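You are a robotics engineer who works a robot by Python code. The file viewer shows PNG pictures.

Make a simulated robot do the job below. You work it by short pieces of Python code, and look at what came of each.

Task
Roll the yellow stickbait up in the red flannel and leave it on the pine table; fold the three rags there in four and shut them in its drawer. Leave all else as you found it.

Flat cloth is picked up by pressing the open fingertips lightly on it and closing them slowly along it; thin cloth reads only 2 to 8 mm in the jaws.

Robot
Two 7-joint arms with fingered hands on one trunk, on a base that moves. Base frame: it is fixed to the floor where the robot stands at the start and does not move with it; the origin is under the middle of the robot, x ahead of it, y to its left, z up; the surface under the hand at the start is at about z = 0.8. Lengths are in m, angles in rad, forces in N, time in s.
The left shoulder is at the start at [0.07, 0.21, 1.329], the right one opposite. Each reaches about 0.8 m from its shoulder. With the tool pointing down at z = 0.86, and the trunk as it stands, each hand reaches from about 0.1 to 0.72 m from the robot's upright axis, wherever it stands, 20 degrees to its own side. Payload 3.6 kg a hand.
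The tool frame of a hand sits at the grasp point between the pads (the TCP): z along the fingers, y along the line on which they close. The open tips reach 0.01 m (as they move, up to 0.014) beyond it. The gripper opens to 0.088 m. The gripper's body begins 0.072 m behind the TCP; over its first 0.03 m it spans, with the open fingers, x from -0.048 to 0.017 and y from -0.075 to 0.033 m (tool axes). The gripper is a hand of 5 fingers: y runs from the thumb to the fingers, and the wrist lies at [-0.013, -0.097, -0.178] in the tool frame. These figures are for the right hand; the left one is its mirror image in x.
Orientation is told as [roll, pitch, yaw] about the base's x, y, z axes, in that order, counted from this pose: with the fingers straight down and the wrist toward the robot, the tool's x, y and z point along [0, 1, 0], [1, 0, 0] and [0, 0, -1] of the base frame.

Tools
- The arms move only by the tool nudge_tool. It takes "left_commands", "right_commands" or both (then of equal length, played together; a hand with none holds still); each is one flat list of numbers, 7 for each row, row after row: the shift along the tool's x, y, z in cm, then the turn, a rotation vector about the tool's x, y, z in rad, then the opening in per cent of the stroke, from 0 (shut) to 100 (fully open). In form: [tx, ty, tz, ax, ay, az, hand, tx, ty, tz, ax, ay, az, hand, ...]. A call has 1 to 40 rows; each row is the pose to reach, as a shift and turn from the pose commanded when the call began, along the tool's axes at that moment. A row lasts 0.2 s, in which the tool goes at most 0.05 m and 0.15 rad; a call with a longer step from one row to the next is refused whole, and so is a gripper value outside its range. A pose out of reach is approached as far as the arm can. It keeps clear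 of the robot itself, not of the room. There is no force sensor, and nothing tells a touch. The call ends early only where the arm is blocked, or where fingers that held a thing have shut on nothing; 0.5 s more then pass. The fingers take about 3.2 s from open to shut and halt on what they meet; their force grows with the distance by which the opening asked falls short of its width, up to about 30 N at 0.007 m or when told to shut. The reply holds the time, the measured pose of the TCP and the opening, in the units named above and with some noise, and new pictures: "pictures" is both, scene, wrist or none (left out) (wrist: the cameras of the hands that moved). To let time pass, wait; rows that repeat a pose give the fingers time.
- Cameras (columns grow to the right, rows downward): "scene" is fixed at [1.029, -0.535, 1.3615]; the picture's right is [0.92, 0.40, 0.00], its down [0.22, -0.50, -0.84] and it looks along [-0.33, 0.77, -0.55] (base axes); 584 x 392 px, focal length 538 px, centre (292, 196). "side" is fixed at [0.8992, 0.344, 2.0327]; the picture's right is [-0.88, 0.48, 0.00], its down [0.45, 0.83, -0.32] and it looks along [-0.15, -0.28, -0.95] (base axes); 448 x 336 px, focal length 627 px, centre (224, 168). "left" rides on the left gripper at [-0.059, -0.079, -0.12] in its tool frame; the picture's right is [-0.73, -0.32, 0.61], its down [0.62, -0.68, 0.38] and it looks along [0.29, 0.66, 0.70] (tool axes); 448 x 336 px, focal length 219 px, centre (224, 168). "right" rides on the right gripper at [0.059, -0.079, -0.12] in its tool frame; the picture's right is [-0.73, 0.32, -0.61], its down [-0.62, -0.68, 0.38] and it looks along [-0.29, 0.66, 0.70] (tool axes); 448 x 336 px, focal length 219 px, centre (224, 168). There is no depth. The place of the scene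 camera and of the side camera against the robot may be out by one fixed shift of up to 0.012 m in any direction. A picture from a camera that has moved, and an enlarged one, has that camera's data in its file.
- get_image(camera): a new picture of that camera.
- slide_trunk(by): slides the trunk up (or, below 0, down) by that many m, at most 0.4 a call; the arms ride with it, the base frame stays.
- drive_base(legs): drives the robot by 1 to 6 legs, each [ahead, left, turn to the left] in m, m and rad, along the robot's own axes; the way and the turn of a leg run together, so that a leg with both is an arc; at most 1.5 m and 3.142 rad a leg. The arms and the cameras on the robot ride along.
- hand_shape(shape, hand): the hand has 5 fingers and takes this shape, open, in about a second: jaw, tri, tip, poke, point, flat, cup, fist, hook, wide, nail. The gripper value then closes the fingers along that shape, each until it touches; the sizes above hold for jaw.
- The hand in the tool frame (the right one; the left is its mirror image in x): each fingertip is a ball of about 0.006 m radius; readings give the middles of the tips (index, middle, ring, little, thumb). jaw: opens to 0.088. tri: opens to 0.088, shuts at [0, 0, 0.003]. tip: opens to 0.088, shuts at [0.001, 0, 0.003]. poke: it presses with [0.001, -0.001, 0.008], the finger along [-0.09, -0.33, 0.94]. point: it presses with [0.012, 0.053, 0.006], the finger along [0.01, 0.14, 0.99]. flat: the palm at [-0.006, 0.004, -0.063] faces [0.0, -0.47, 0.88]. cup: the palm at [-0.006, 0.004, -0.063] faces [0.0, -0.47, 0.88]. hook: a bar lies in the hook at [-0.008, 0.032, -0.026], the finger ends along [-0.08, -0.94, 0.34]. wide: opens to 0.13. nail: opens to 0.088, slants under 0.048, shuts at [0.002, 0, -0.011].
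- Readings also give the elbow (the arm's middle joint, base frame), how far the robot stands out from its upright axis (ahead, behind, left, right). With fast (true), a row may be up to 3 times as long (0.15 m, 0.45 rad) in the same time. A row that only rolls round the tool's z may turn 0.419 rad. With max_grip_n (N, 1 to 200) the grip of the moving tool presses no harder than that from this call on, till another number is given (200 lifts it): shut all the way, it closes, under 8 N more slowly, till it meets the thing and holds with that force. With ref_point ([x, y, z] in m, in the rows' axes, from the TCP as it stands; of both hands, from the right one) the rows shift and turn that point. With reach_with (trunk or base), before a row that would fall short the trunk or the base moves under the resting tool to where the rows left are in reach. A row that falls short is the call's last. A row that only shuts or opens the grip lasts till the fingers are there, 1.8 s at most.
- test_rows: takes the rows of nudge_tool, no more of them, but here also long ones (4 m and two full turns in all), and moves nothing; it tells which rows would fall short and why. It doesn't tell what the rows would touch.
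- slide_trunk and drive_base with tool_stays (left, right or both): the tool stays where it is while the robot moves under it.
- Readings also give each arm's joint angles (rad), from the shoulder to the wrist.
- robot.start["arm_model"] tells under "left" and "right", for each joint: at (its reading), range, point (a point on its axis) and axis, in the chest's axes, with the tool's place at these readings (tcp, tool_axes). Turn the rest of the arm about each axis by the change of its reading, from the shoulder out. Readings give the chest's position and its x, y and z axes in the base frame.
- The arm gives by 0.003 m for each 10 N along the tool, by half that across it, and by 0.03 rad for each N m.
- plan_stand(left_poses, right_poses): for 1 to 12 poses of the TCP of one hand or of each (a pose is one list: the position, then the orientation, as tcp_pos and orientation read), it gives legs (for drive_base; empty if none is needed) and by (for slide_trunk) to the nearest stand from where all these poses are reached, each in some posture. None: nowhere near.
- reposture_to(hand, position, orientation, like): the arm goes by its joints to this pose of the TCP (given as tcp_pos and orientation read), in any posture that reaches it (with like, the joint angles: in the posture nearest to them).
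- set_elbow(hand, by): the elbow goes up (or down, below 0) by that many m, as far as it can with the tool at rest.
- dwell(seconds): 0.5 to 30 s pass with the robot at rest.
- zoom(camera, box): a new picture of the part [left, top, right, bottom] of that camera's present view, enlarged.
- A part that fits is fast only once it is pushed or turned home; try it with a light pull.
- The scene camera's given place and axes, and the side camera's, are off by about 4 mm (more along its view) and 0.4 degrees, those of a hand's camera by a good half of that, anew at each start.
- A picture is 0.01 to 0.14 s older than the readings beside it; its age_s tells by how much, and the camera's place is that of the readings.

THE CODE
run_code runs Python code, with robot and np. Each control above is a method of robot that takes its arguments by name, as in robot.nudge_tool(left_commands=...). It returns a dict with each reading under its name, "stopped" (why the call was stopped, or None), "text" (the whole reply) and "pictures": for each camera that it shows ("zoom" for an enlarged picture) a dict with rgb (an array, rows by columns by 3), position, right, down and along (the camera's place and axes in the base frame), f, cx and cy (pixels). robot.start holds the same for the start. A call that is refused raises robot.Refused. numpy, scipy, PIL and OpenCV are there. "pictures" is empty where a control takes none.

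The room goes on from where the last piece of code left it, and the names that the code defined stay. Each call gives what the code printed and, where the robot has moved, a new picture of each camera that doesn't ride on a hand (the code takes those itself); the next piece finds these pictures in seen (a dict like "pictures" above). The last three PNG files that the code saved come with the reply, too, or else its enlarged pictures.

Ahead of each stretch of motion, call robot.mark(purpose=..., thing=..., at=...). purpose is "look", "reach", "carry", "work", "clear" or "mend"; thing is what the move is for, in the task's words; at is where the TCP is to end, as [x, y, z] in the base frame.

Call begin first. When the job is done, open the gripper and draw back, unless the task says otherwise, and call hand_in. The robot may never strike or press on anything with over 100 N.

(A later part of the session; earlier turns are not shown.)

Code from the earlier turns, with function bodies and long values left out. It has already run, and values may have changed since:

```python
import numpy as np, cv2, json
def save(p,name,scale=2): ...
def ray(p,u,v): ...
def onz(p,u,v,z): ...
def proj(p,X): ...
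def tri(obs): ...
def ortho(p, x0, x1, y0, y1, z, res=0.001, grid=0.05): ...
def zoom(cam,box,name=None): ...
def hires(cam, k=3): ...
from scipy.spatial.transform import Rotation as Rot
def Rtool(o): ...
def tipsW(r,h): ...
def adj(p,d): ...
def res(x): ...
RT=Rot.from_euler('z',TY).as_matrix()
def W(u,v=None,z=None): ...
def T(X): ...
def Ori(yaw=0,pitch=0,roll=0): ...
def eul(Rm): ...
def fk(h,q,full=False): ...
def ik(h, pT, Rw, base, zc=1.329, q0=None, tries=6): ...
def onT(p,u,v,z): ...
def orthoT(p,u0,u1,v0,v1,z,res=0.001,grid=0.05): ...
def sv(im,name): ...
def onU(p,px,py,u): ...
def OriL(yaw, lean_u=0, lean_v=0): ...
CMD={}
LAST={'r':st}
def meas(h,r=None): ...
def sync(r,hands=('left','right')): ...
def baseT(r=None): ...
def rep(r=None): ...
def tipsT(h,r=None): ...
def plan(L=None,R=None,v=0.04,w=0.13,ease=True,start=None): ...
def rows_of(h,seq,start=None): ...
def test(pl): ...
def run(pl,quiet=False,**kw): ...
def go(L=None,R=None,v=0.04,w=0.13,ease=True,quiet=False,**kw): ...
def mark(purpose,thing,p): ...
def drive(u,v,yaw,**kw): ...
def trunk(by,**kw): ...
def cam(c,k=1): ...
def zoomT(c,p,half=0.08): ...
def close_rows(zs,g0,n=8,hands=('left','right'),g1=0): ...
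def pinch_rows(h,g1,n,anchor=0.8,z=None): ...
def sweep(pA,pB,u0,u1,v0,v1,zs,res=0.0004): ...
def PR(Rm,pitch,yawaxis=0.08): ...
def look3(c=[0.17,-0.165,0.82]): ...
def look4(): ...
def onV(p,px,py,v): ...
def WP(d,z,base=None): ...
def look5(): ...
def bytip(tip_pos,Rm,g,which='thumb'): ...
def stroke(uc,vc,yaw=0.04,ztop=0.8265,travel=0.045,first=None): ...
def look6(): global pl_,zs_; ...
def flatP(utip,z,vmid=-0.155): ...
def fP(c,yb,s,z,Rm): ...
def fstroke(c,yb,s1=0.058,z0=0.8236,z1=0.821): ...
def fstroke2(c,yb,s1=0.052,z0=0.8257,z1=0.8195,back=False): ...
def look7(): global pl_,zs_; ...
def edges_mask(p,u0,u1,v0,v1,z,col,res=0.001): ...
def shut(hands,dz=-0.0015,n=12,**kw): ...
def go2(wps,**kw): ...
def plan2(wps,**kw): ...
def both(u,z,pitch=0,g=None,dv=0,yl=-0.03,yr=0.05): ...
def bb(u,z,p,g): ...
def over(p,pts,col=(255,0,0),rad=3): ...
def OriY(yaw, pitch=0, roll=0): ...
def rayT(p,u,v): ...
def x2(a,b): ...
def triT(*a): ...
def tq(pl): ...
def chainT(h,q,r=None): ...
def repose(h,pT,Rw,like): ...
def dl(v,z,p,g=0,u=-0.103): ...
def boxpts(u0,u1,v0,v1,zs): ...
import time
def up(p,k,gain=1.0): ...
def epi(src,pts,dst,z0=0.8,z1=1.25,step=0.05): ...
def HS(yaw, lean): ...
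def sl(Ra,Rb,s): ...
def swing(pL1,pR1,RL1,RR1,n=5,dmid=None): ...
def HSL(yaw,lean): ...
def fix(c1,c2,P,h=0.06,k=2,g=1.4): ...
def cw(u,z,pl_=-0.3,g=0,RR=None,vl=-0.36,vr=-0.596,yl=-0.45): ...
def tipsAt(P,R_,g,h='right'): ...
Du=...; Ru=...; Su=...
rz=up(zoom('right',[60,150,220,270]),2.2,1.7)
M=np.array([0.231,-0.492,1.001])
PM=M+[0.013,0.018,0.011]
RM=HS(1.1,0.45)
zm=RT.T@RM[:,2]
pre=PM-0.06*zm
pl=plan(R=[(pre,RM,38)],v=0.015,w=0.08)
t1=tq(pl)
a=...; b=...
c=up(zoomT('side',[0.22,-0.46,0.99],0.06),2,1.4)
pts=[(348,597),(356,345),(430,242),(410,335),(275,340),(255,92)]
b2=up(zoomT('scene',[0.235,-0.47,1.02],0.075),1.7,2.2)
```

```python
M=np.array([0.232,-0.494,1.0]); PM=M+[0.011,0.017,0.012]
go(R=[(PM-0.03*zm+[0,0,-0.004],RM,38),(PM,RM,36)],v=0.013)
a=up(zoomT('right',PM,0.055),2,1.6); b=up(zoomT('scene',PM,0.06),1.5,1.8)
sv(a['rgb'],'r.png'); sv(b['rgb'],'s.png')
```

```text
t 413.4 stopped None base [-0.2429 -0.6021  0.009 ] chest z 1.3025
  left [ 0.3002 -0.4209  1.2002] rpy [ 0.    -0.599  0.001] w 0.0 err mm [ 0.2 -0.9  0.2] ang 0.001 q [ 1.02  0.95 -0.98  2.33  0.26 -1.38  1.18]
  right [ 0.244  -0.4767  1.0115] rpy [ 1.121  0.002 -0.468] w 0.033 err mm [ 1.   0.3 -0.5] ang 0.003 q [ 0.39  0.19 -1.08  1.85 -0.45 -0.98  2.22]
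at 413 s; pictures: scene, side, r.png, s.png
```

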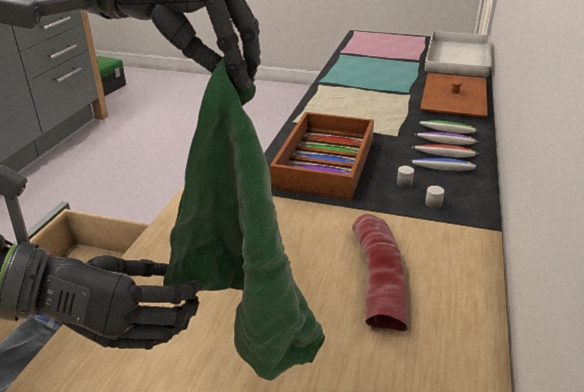

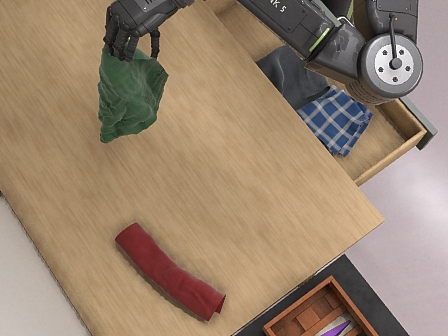

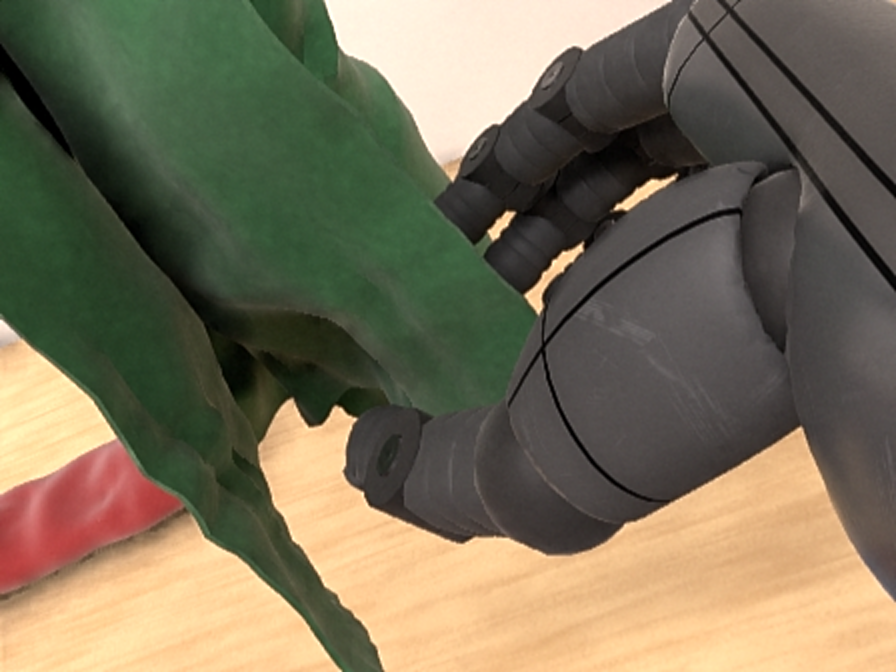

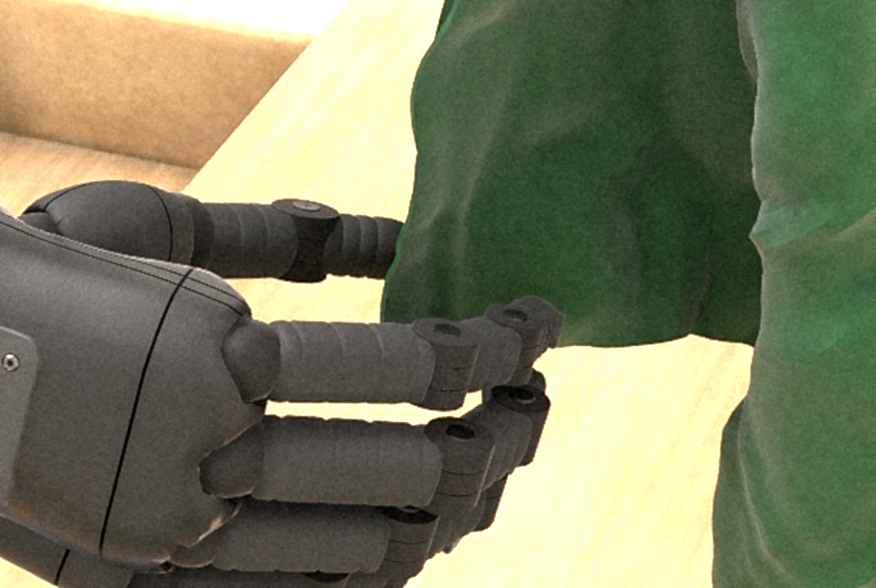

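```python
run({'right':[[PM,RM,0]]},max_grip_n=20); print(LAST['r']['right_fingertips'],np.linalg.norm(CMD['left'][0]-CMD['right'][0]))
RLc=OriY(-0.3,-0.3,0.35); print('left -x',RT.T@-RLc[:,0],'z',RT.T@RLc[:,2])
RLc2=OriY(-0.3,-0.3,-0.35); print('alt  -x',RT.T@-RLc2[:,0],'z',RT.T@RLc2[:,2])
a=up(zoomT('right',PM,0.055),2,1.6); sv(a['rgb'],'r.png')
```

```text
t 415.5 stopped None base [-0.2429 -0.6021  0.009 ] chest z 1.3025
  left [ 0.3003 -0.4207  1.2   ] rpy [ 0.    -0.599  0.001] w 0.0 err mm [ 0.3 -0.7  0. ] ang 0.001 q [ 1.02  0.95 -0.98  2.33  0.26 -1.38  1.18]
  right [ 0.2441 -0.4767  1.0115] rpy [ 1.121  0.002 -0.468] w 0.0 err mm [ 1.1  0.3 -0.5] ang 0.003 q [ 0.39  0.19 -1.08  1.85 -0.45 -0.98  2.22]
[[0.0031, 0.002, 0.0026], [-0.009, -0.0013, 0.004], [-0.0233, -0.0009, 0.0], [-0.0365, 0.0, -0.0105], [-0.0004, -0.0077, 0.0039]] 0.2045531715715989
left -x [-0.1808 -0.9274 -0.3276] z [ 0.3665  0.2455 -0.8974]
alt  -x [-0.3744 -0.8675  0.3276] z [ 0.1639 -0.4096 -0.8974]
at 416 s; pictures: scene, side, r.png
```

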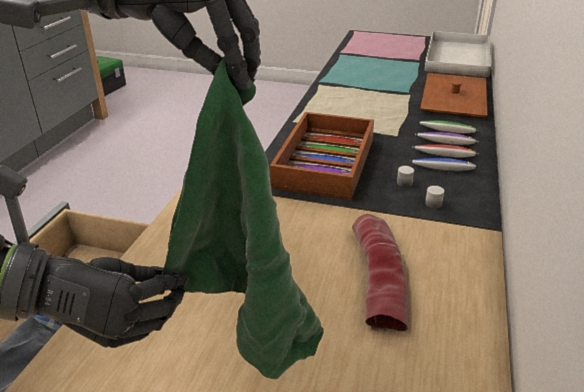

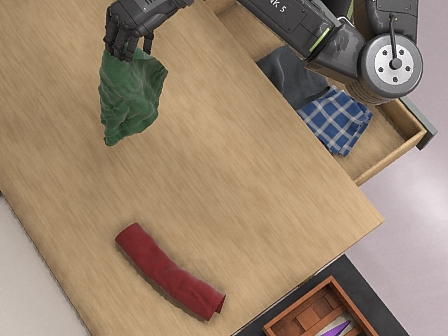

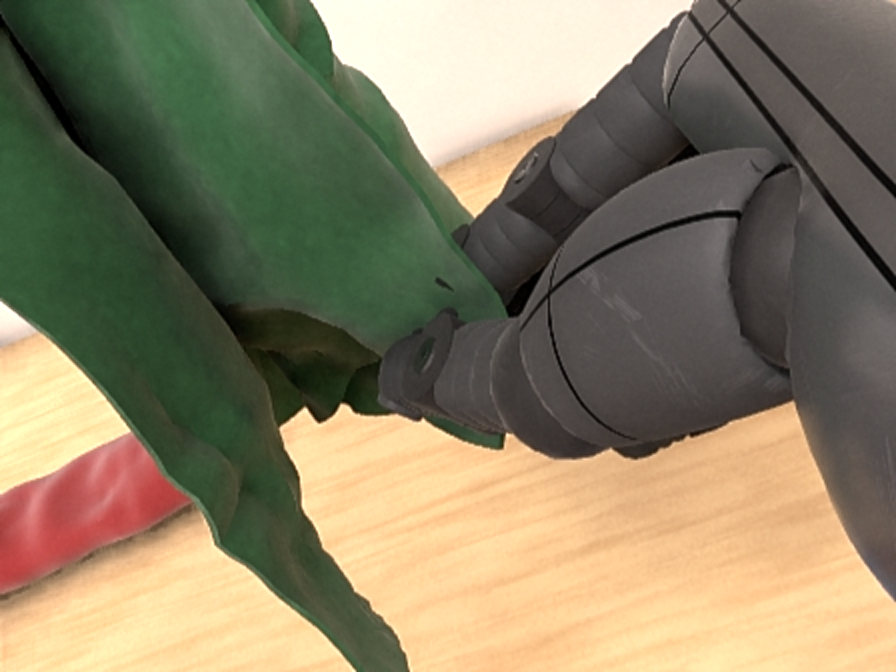

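```python
RLc=OriY(-0.35,-0.3,0.3); RRc=OriY(0.45,-0.3)
Ls,Rs=swing([0.345,-0.385,1.10],[0.345,-0.593,1.10],RLc,RRc,dmid=0.005)
pl=plan(L=Ls,R=Rs,v=0.025,w=0.11); t1=tq(pl); print(t1)
if 'every' in t1[1]:
    mark('work','green rag',[0.345,-0.593,1.10]); run(pl); time.sleep(1.0)
    S=cam('scene',2); D=cam('side',2); l=cam('left',2); r_=cam('right',2)
    sv(up(S,1,1.4)['rgb'],'s.png'); sv(np.hstack([up(l,1,1.3)['rgb'],up(r_,1,1.3)['rgb']]),'w.png'); sv(up(D,1,1.2)['rgb'],'d.png')
```

```text
(14, 'every row is in reach')
t 420.2 stopped None base [-0.2429 -0.6021  0.009 ] chest z 1.3015
  left [ 0.346  -0.3855  1.0998] rpy [ 0.302 -0.302 -0.353] w 0.0 err mm [ 1.  -0.5 -0.2] ang 0.004 q [ 1.03  0.95 -1.12  2.    0.47 -1.1   0.7 ]
  right [ 0.3461 -0.5933  1.0993] rpy [ 0.004 -0.3    0.448] w 0.0 err mm [ 1.1 -0.3 -0.7] ang 0.004 q [ 1.25  0.52 -1.36  1.8   0.57 -1.04  0.97]
at 421 s; pictures: scene, side, s.png, w.png, d.png
```

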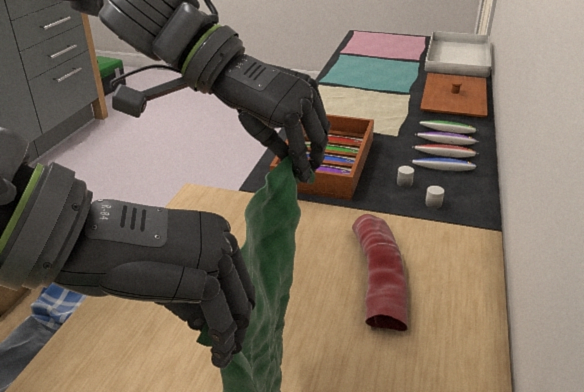

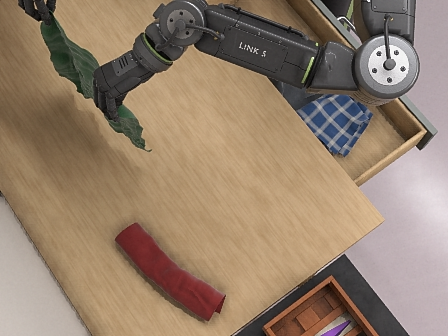

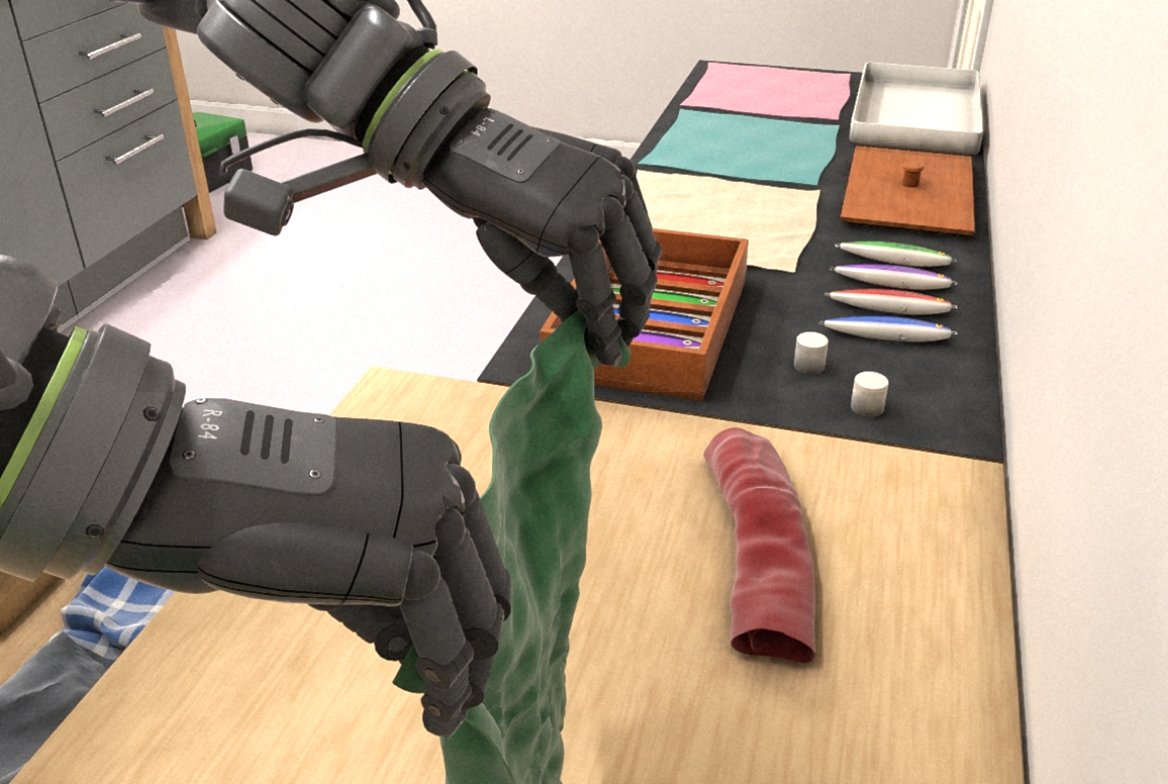

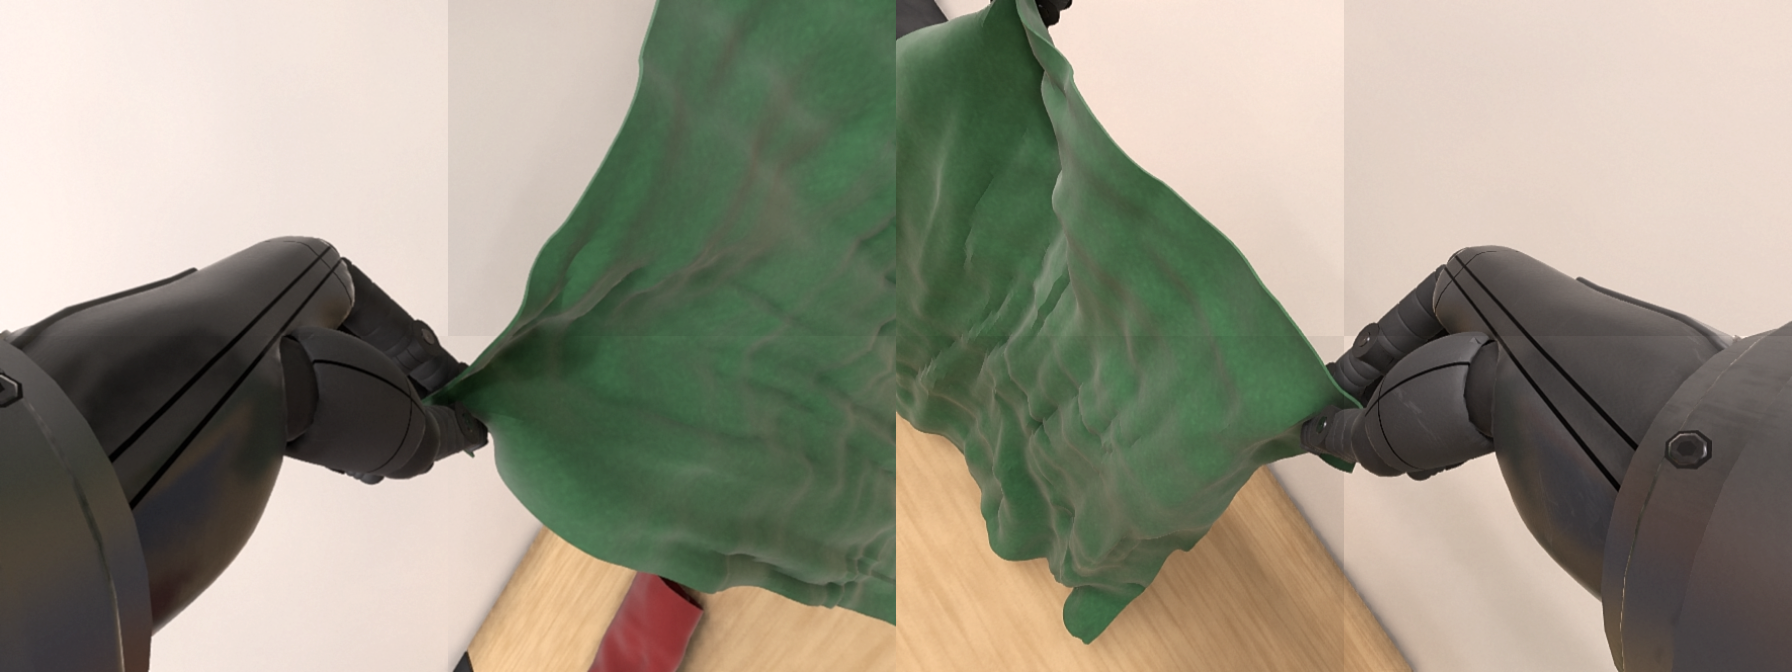

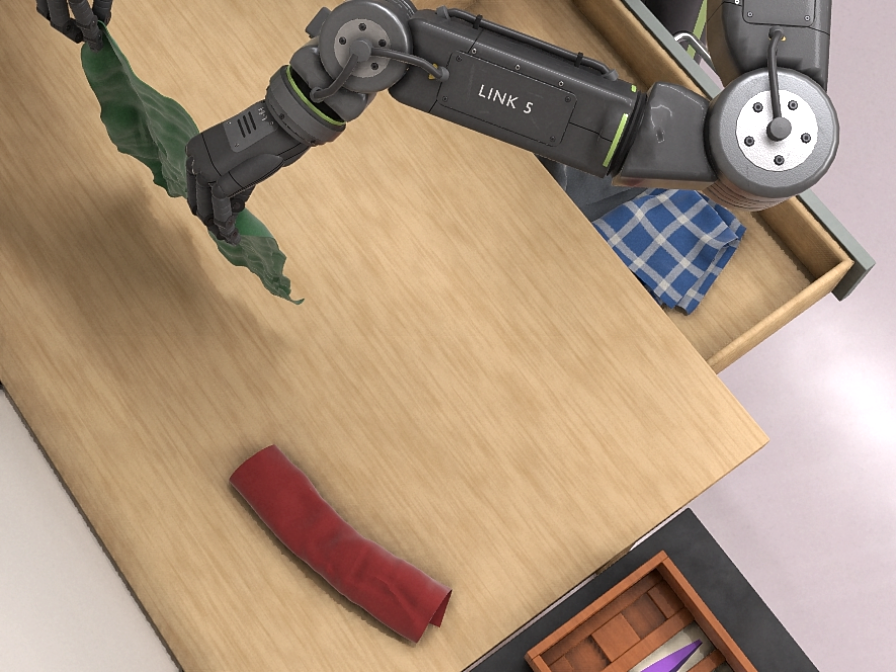

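```python
print(CMD)
print(baseT())
```

```text
{'left': [array([ 0.345, -0.385,  1.1  ]), array([[ 0.1271,  0.9315,  0.3409],
       [ 0.9509, -0.2122,  0.2254],
       [ 0.2823,  0.2955, -0.9127]]), 0.0], 'right': [array([ 0.345, -0.593,  1.1  ]), array([[-0.5447,  0.8012,  0.2478],
       [ 0.8386,  0.5203,  0.161 ],
       [ 0.    ,  0.2955, -0.9553]]), 0.0]}
[-0.2429 -0.6021  0.009 ]
at 421 s; pictures: none, as the robot has not moved
```

```python
ps=cam('scene',2); pd=cam('side',2)
sv(up(ps,1) if False else ps['rgb'],'a.png'); sv(pd['rgb'],'b.png')
print(ps['rgb'].shape,pd['rgb'].shape)
```

```text
(784, 1168, 3) (672, 896, 3)
at 421 s; pictures: a.png, b.png
```

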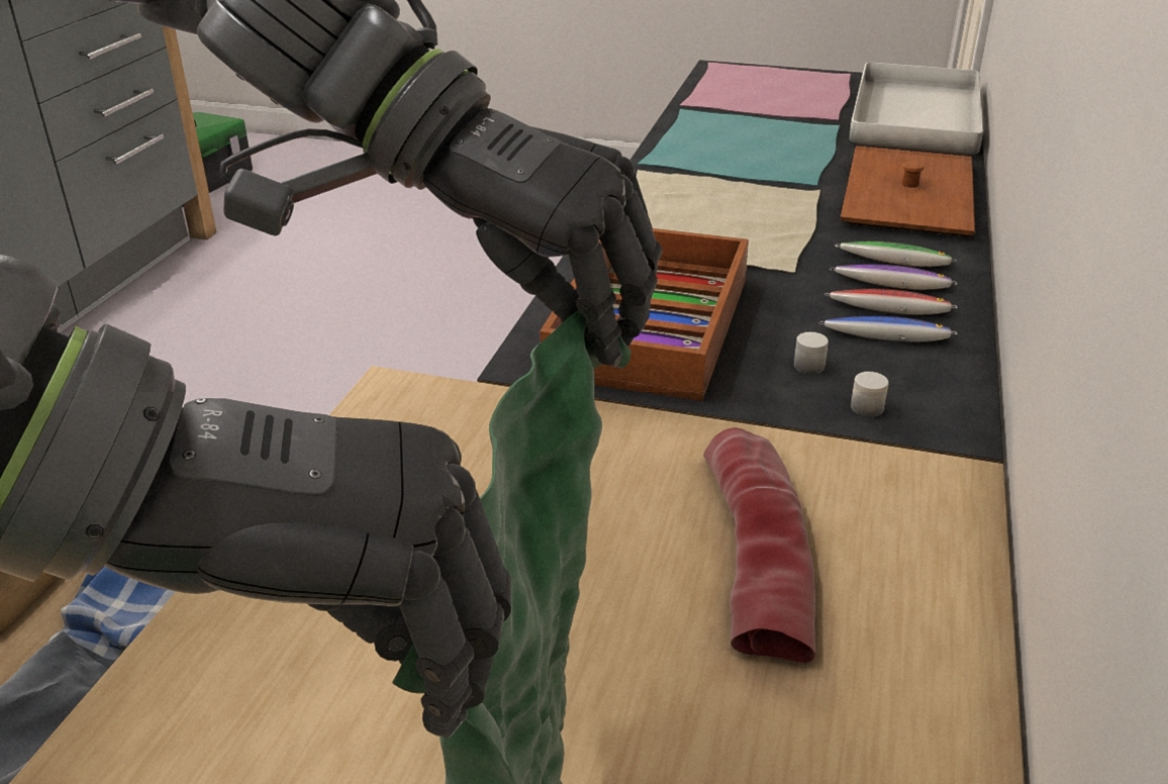

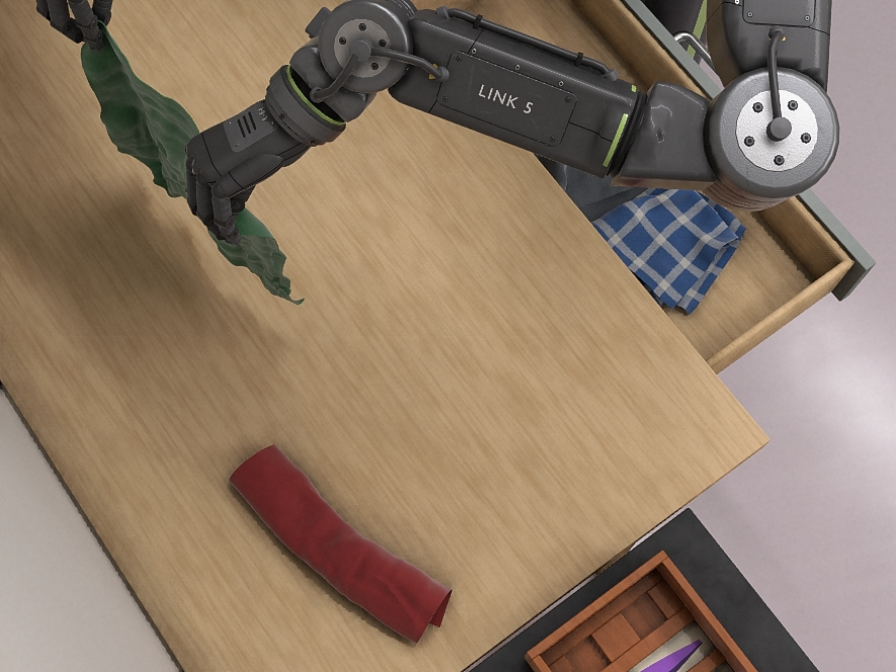

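```python
pl_=cam('left'); pr_=cam('right')
sv(np.hstack([up(pl_,2,1.3)['rgb'],up(pr_,2,1.3)['rgb']]),'a.png')
for z in (0.83,0.85,0.87,0.9): print(z,onT(pd,303,302,z))
print(tipsT('left'));print(tipsT('right'))
```

```text
0.83 [ 0.3036 -0.3865  0.83  ]
0.85 [ 0.3059 -0.3789  0.85  ]
0.87 [ 0.3081 -0.3713  0.87  ]
0.9 [ 0.3116 -0.3599  0.9   ]
[[ 0.3464 -0.3904  1.0955]
 [ 0.3487 -0.3772  1.0983]
 [ 0.3503 -0.3643  1.106 ]
 [ 0.3518 -0.3541  1.1195]
 [ 0.3445 -0.3824  1.0975]]
[[ 0.3471 -0.5858  1.0961]
 [ 0.3499 -0.6014  1.0951]
 [ 0.3554 -0.6147  1.0989]
 [ 0.3592 -0.6276  1.1092]
 [ 0.3425 -0.5947  1.0951]]
at 421 s; pictures: a.png
```

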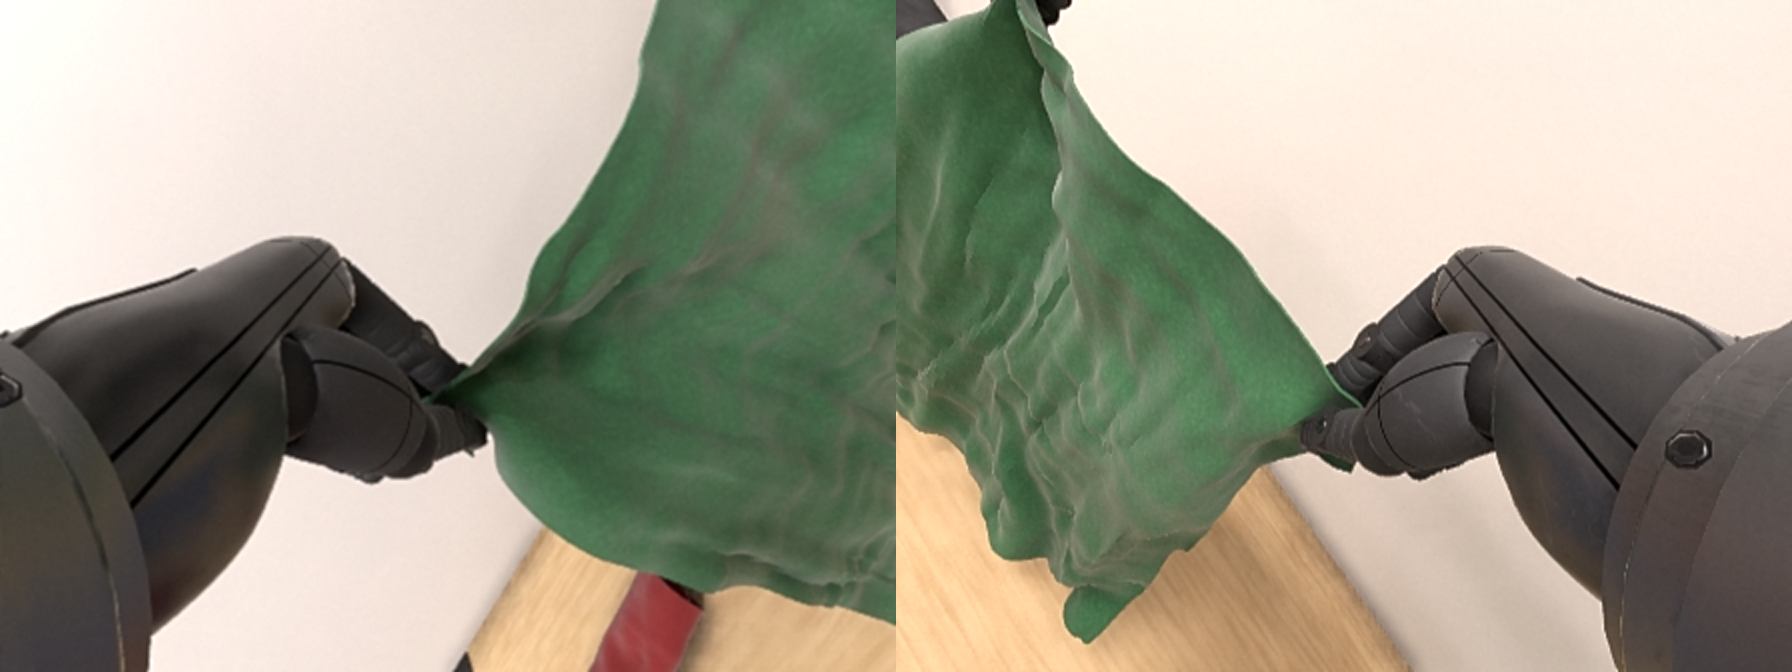

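```python
P2=up(pr_,2,1.3)
for px in [(192,642),(172,600),(155,562),(100,555),(88,500),(45,437),(5,425),(250,590),(280,550)]:
    print(px,[np.round(onU(P2,*px,u),3) for u in (0.33,0.345,0.36)])
z=zoomT('side',(0.34,-0.49,0.9),0.17); sv(up(z,2,1.3)['rgb'],'a.png')
```

```text
(192, 642) [array([ 0.33 , -0.612,  0.903]), array([ 0.345, -0.615,  0.863]), array([ 0.36 , -0.618,  0.823])]
(172, 600) [array([ 0.33 , -0.588,  0.909]), array([ 0.345, -0.588,  0.87 ]), array([ 0.36 , -0.588,  0.831])]
(155, 562) [array([ 0.33 , -0.567,  0.915]), array([ 0.345, -0.564,  0.877]), array([ 0.36 , -0.561,  0.839])]
(100, 555) [array([ 0.33 , -0.542,  0.864]), array([ 0.345, -0.536,  0.818]), array([ 0.36 , -0.53 ,  0.773])]
(88, 500) [array([ 0.33 , -0.516,  0.888]), array([ 0.345, -0.505,  0.846]), array([ 0.36 , -0.495,  0.804])]
(45, 437) [array([ 0.33 , -0.47 ,  0.884]), array([ 0.345, -0.454,  0.842]), array([ 0.36 , -0.437,  0.799])]
(5, 425) [array([ 0.33 , -0.439,  0.846]), array([ 0.345, -0.419,  0.798]), array([ 0.36 , -0.398,  0.75 ])]
(250, 590) [array([ 0.33 , -0.605,  0.976]), array([ 0.345, -0.608,  0.946]), array([ 0.36 , -0.61 ,  0.916])]
(280, 550) [array([ 0.33 , -0.598,  1.011]), array([ 0.345, -0.6  ,  0.986]), array([ 0.36 , -0.601,  0.961])]
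at 421 s; pictures: a.png
```

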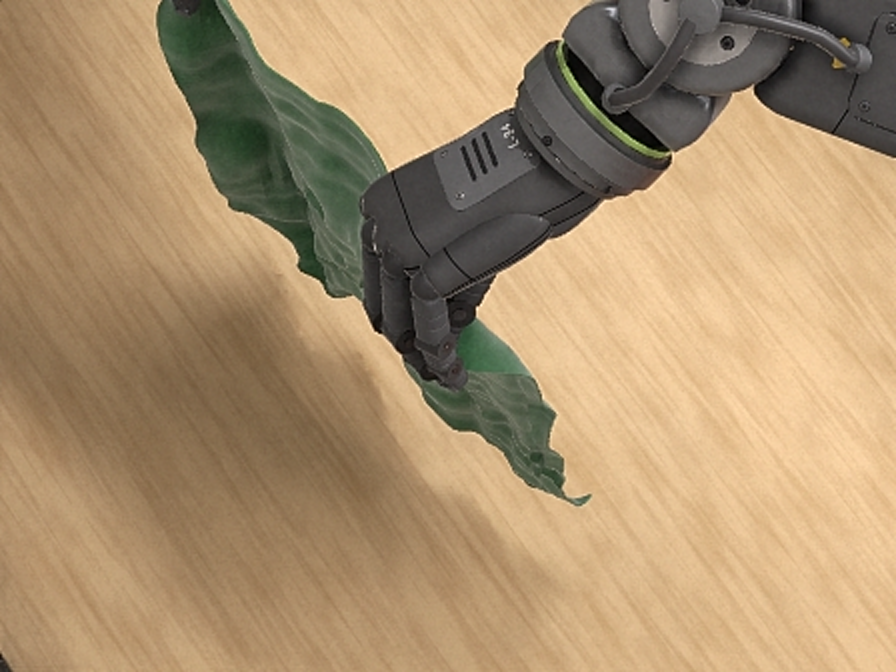

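```python
RLc=CMD['left'][1]; RRc=CMD['right'][1]
def gw(u,z,vl=-0.379,vr=-0.599,RL=None,RR=None,g=0): return (np.array([u,vl,z]),RLc if RL is None else RL,g),(np.array([u,vr,z]),RRc if RR is None else RR,g)
wps=[gw(0.378,1.078,-0.382,-0.596),gw(0.362,1.047),gw(0.305,1.024),gw(0.245,0.974),gw(0.19,0.920),gw(0.175,0.902)]
pl=plan2(wps,v=0.022)
print(tq(pl))
mark('work','green rag',(0.175,-0.379,0.902))
r=run(pl)
pd=cam('side',2); ps=cam('scene',2)
sv(np.hstack([orthoT(pd,0.05,0.5,-0.72,-0.27,0.803,0.0006),orthoT(ps,0.05,0.5,-0.72,-0.27,0.803,0.0006)]),'a.png')
```

```text
(16, 'every row is in reach')
t 425.1 stopped None base [-0.2429 -0.6021  0.009 ] chest z 1.3024
  left [ 0.1755 -0.3801  0.9021] rpy [ 0.302 -0.304 -0.353] w 0.0 err mm [ 0.5 -1.1  0.1] ang 0.005 q [ 0.39  1.08 -1.28  2.18 -0.39 -1.    1.24]
  right [ 0.1759 -0.5993  0.9017] rpy [ 0.005 -0.3    0.446] w 0.0 err mm [ 0.9 -0.3 -0.3] ang 0.005 q [ 0.68  0.61 -1.55  2.03 -0.21 -1.07  1.32]
at 425 s; pictures: scene, side, a.png
```

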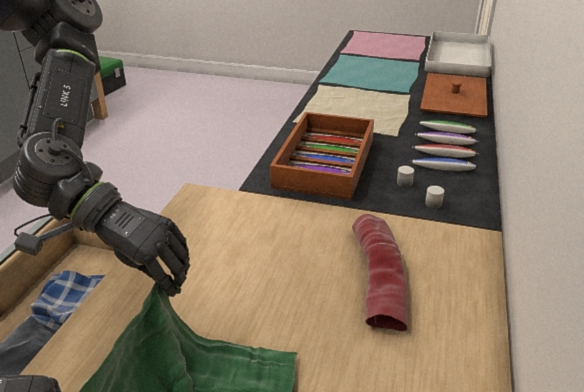

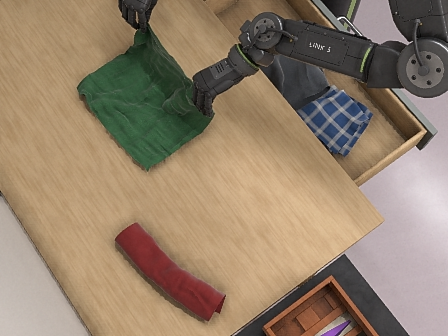

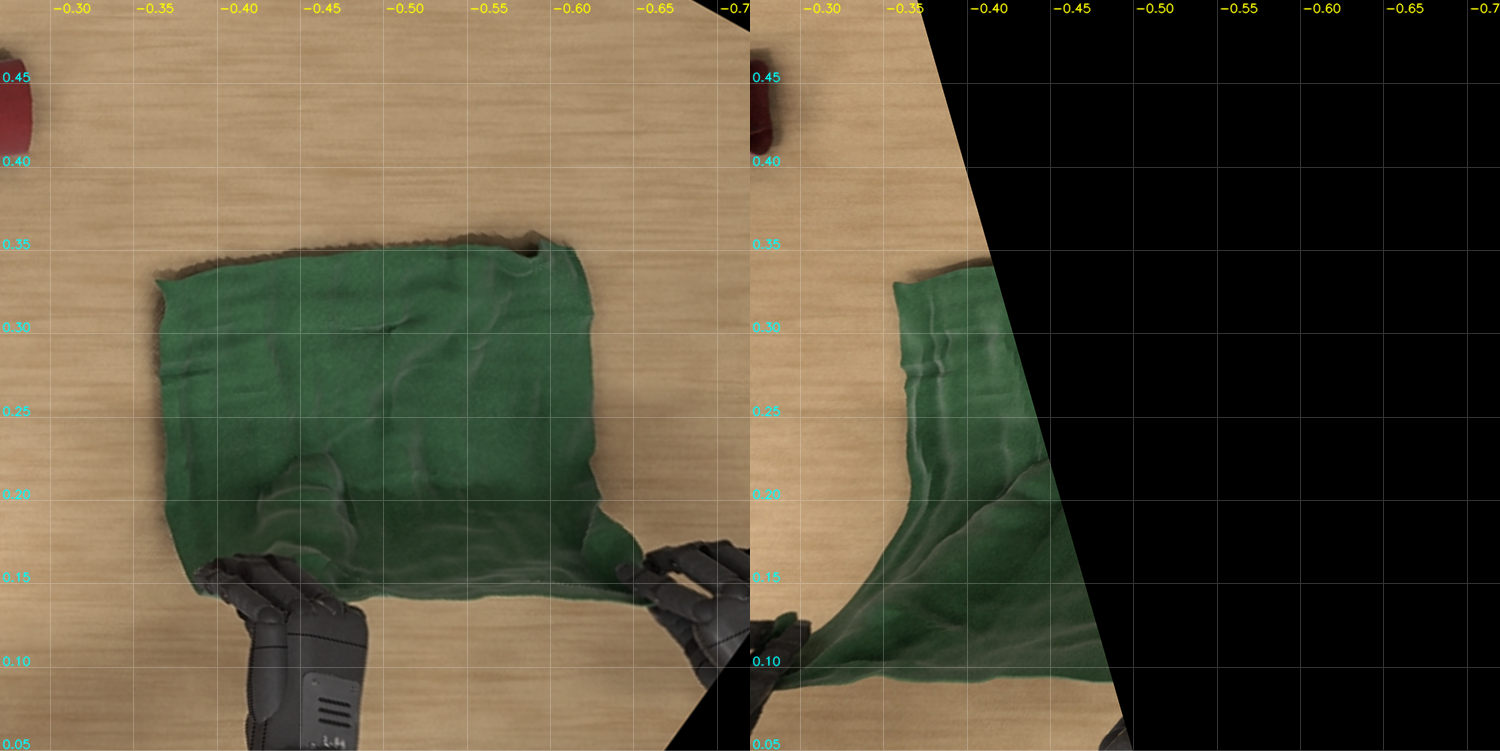

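```python
def lean(R,a): return RT@Rot.from_euler('y',a).as_matrix()@RT.T@R
def g2(uL,uR,z,a,vl=-0.382,vr=-0.601,g=0): return (np.array([uL,vl,z]),lean(RLc,a),g),(np.array([uR,vr,z]),lean(RRc,a),g)
wps=[g2(0.208,0.215,0.906,0.12,-0.38,-0.6),g2(0.252,0.268,0.889,0.33),g2(0.292,0.311,0.853,0.55),g2(0.315,0.335,0.819,0.68)]
pl=plan2(wps,v=0.022,w=0.1); print(tq(pl))
pl_=cam('left'); pr_=cam('right')
sv(np.hstack([up(pl_,2,1.3)['rgb'],up(pr_,2,1.3)['rgb']]),'a.png')
z1=zoomT('scene',CMD['left'][0],0.06); z2=zoomT('side',CMD['right'][0],0.06)
sv(np.hstack([cv2.resize(up(z1,1,1.5)['rgb'],(876,588)),cv2.resize(up(z2,1,1.5)['rgb'],(784,588))]),'b.png')
```

```text
(11, 'every row is in reach')
at 425 s; pictures: scene, side, a.png, b.png
```

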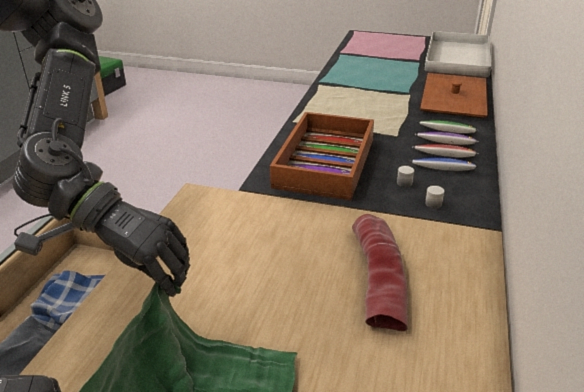

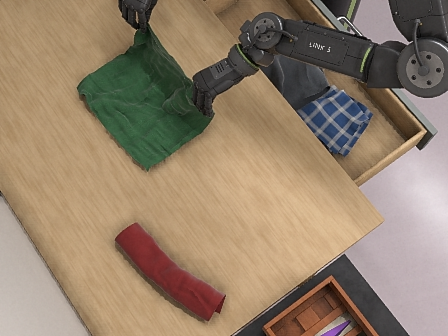

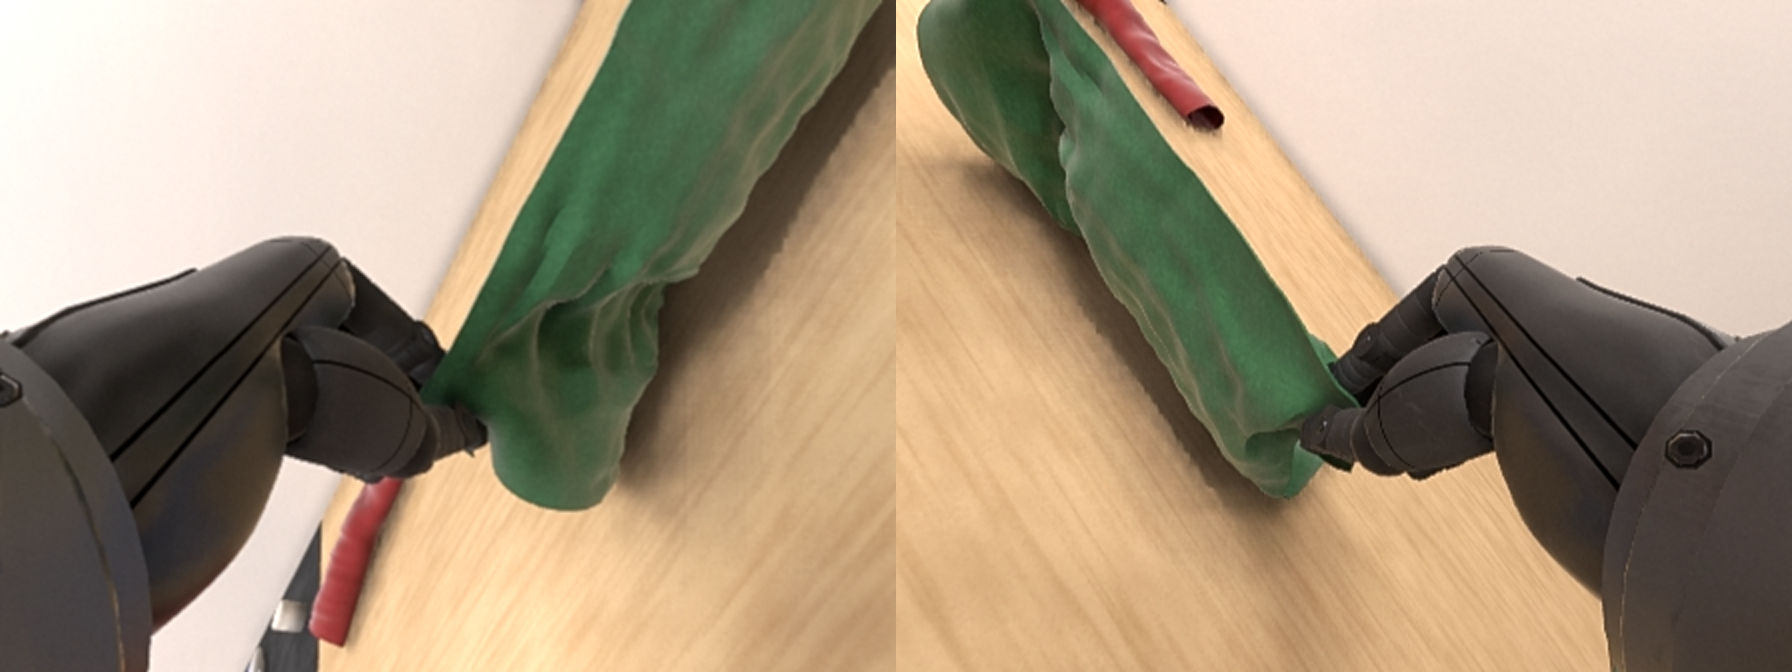

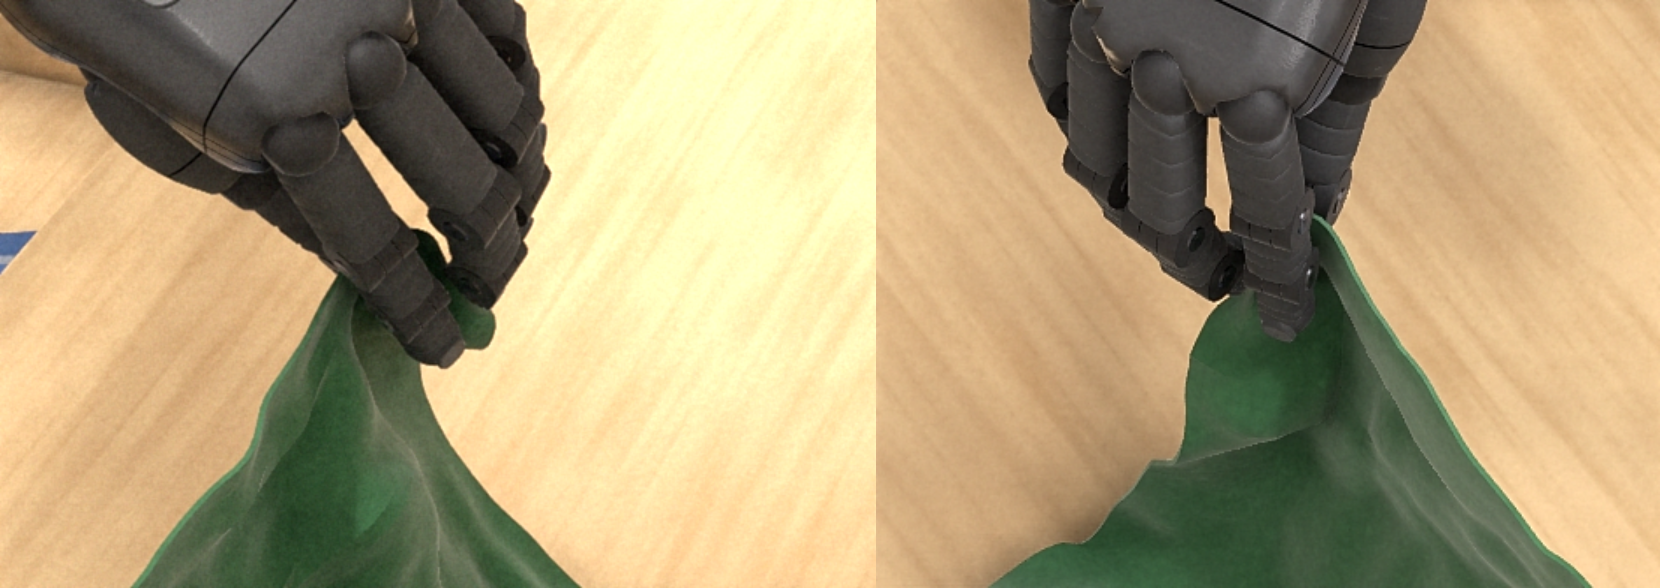

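```python
wps=[g2(0.208,0.215,0.906,0.12,-0.379,-0.601),g2(0.252,0.268,0.889,0.33,-0.379,-0.602),g2(0.292,0.311,0.853,0.55,-0.38,-0.603),g2(0.315,0.335,0.819,0.68,-0.38,-0.603)]
pl=plan2(wps,v=0.022,w=0.1); print(tq(pl))
mark('work','green rag',(0.315,-0.38,0.819))
r=run(pl)
pd=cam('side',2); ps=cam('scene',2)
sv(np.hstack([orthoT(pd,0.1,0.45,-0.72,-0.27,0.806,0.0006),orthoT(ps,0.1,0.45,-0.72,-0.27,0.806,0.0006)]),'a.png')
pl_=cam('left'); pr_=cam('right')
sv(np.hstack([up(pl_,2,1.3)['rgb'],up(pr_,2,1.3)['rgb']]),'b.png')
```

```text
(11, 'every row is in reach')
t 428.8 stopped None base [-0.2429 -0.6021  0.009 ] chest z 1.3016
  left [ 0.3155 -0.3809  0.8188] rpy [ 0.065  0.337 -0.358] w 0.0 err mm [ 0.5 -0.9 -0.2] ang 0.006 q [ 0.9   0.57 -1.35  1.14  0.97 -0.92  0.27]
  right [ 0.3365 -0.6032  0.8185] rpy [0.29  0.314 0.453] w 0.0 err mm [ 1.5 -0.2 -0.5] ang 0.003 q [ 1.    0.07 -1.46  0.59  1.45 -0.78  0.11]
at 429 s; pictures: scene, side, a.png, b.png
```

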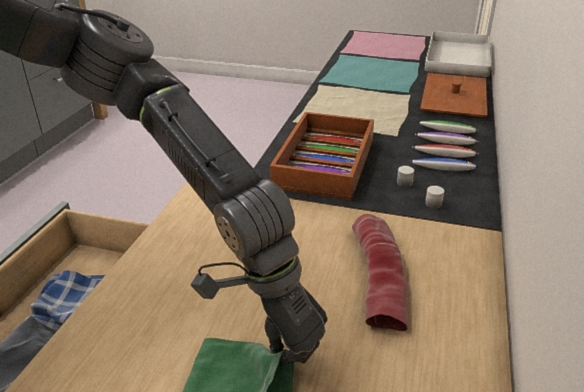

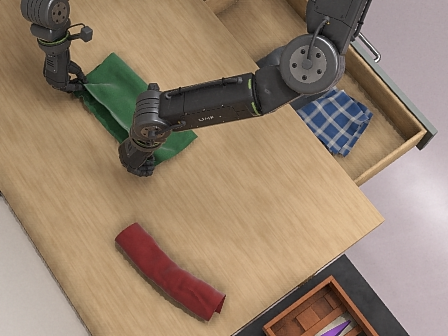

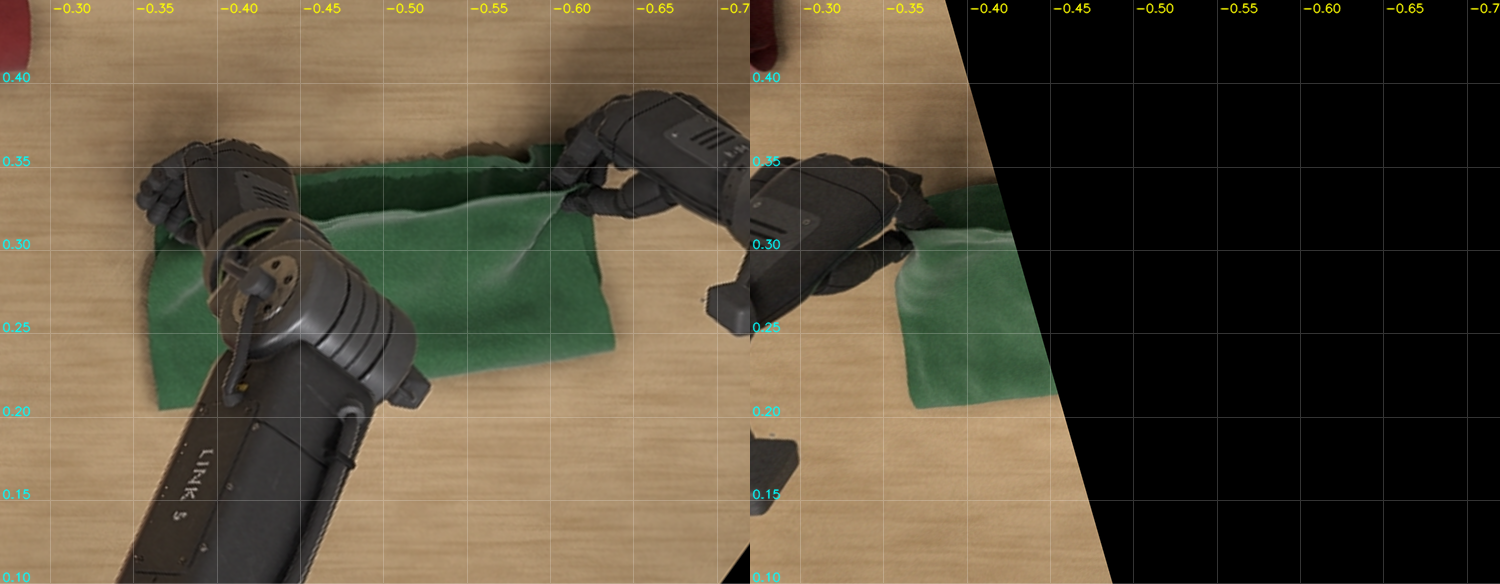

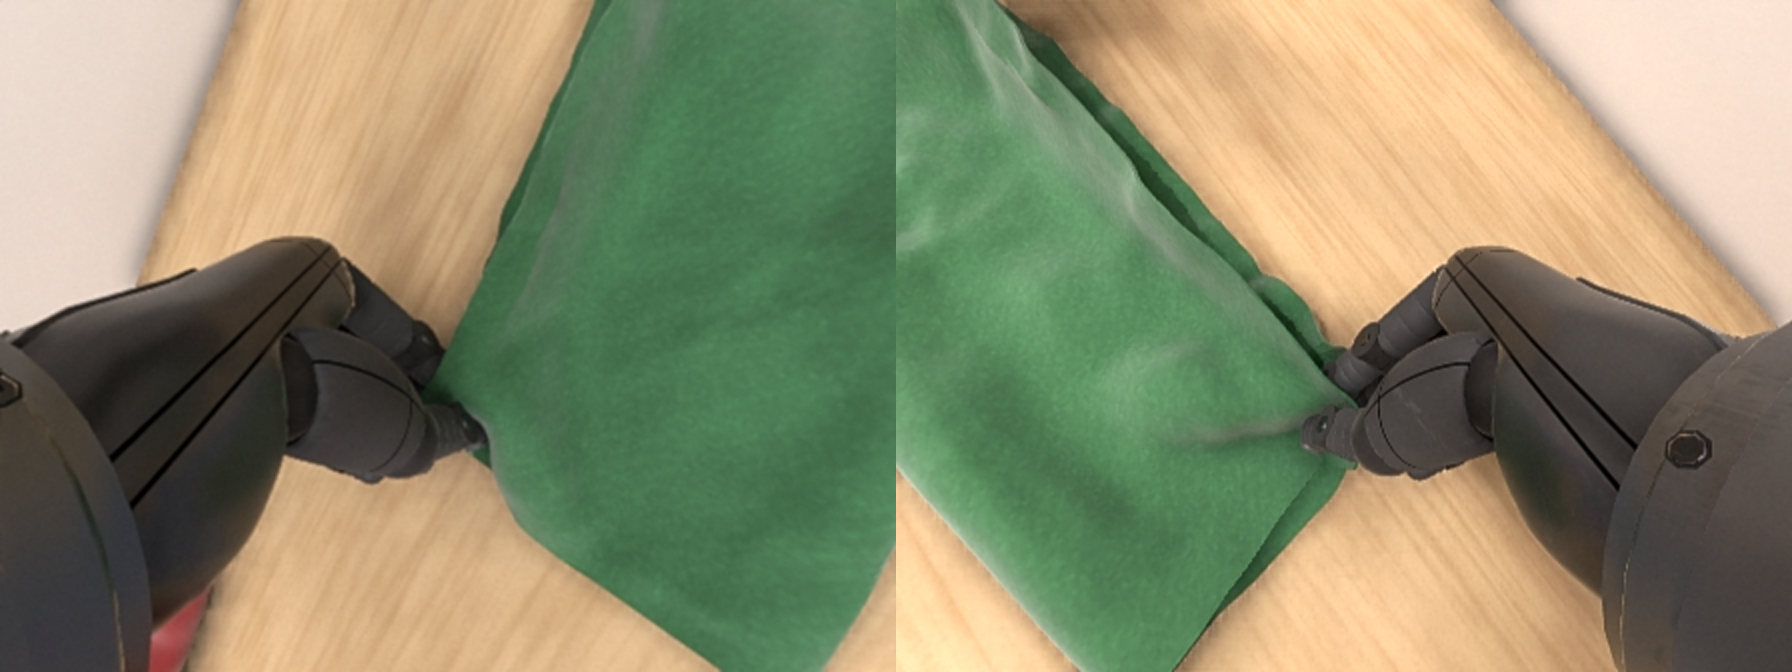

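```python
wps=[g2(0.328,0.349,0.8175,0.70,-0.379,-0.604)]
pl=plan2(wps,v=0.008,w=0.1); print(tq(pl))
st={h:pl[h][-1] for h in pl}
wps2=[g2(0.336,0.356,0.821,0.70,-0.376,-0.607,g=24),g2(0.355,0.372,0.826,0.62,-0.364,-0.619,g=28),g2(0.368,0.383,0.85,0.45,-0.352,-0.630,g=34)]
pl2=plan2(wps2,v=0.015,w=0.1,start=st); print(tq(pl2))
```

```text
(4, 'right hand would fall short: row 3, 4 (row 3: the arm is stretched; short by 0.004 m and 0.0 rad; the last pose is in reach with the trunk moved by -0.15 m; with reach_with the robot looks for a place from which the rows are in re')
(9, 'right hand would fall short: row 1, 2, 3, 4, 5, 6 (row 1: the arm is stretched; short by 0.006 m and 0.0 rad; another posture of the arm reaches the last pose; with reach_with the robot looks for a place from which the rows are in')
at 429 s; pictures: scene, side
```

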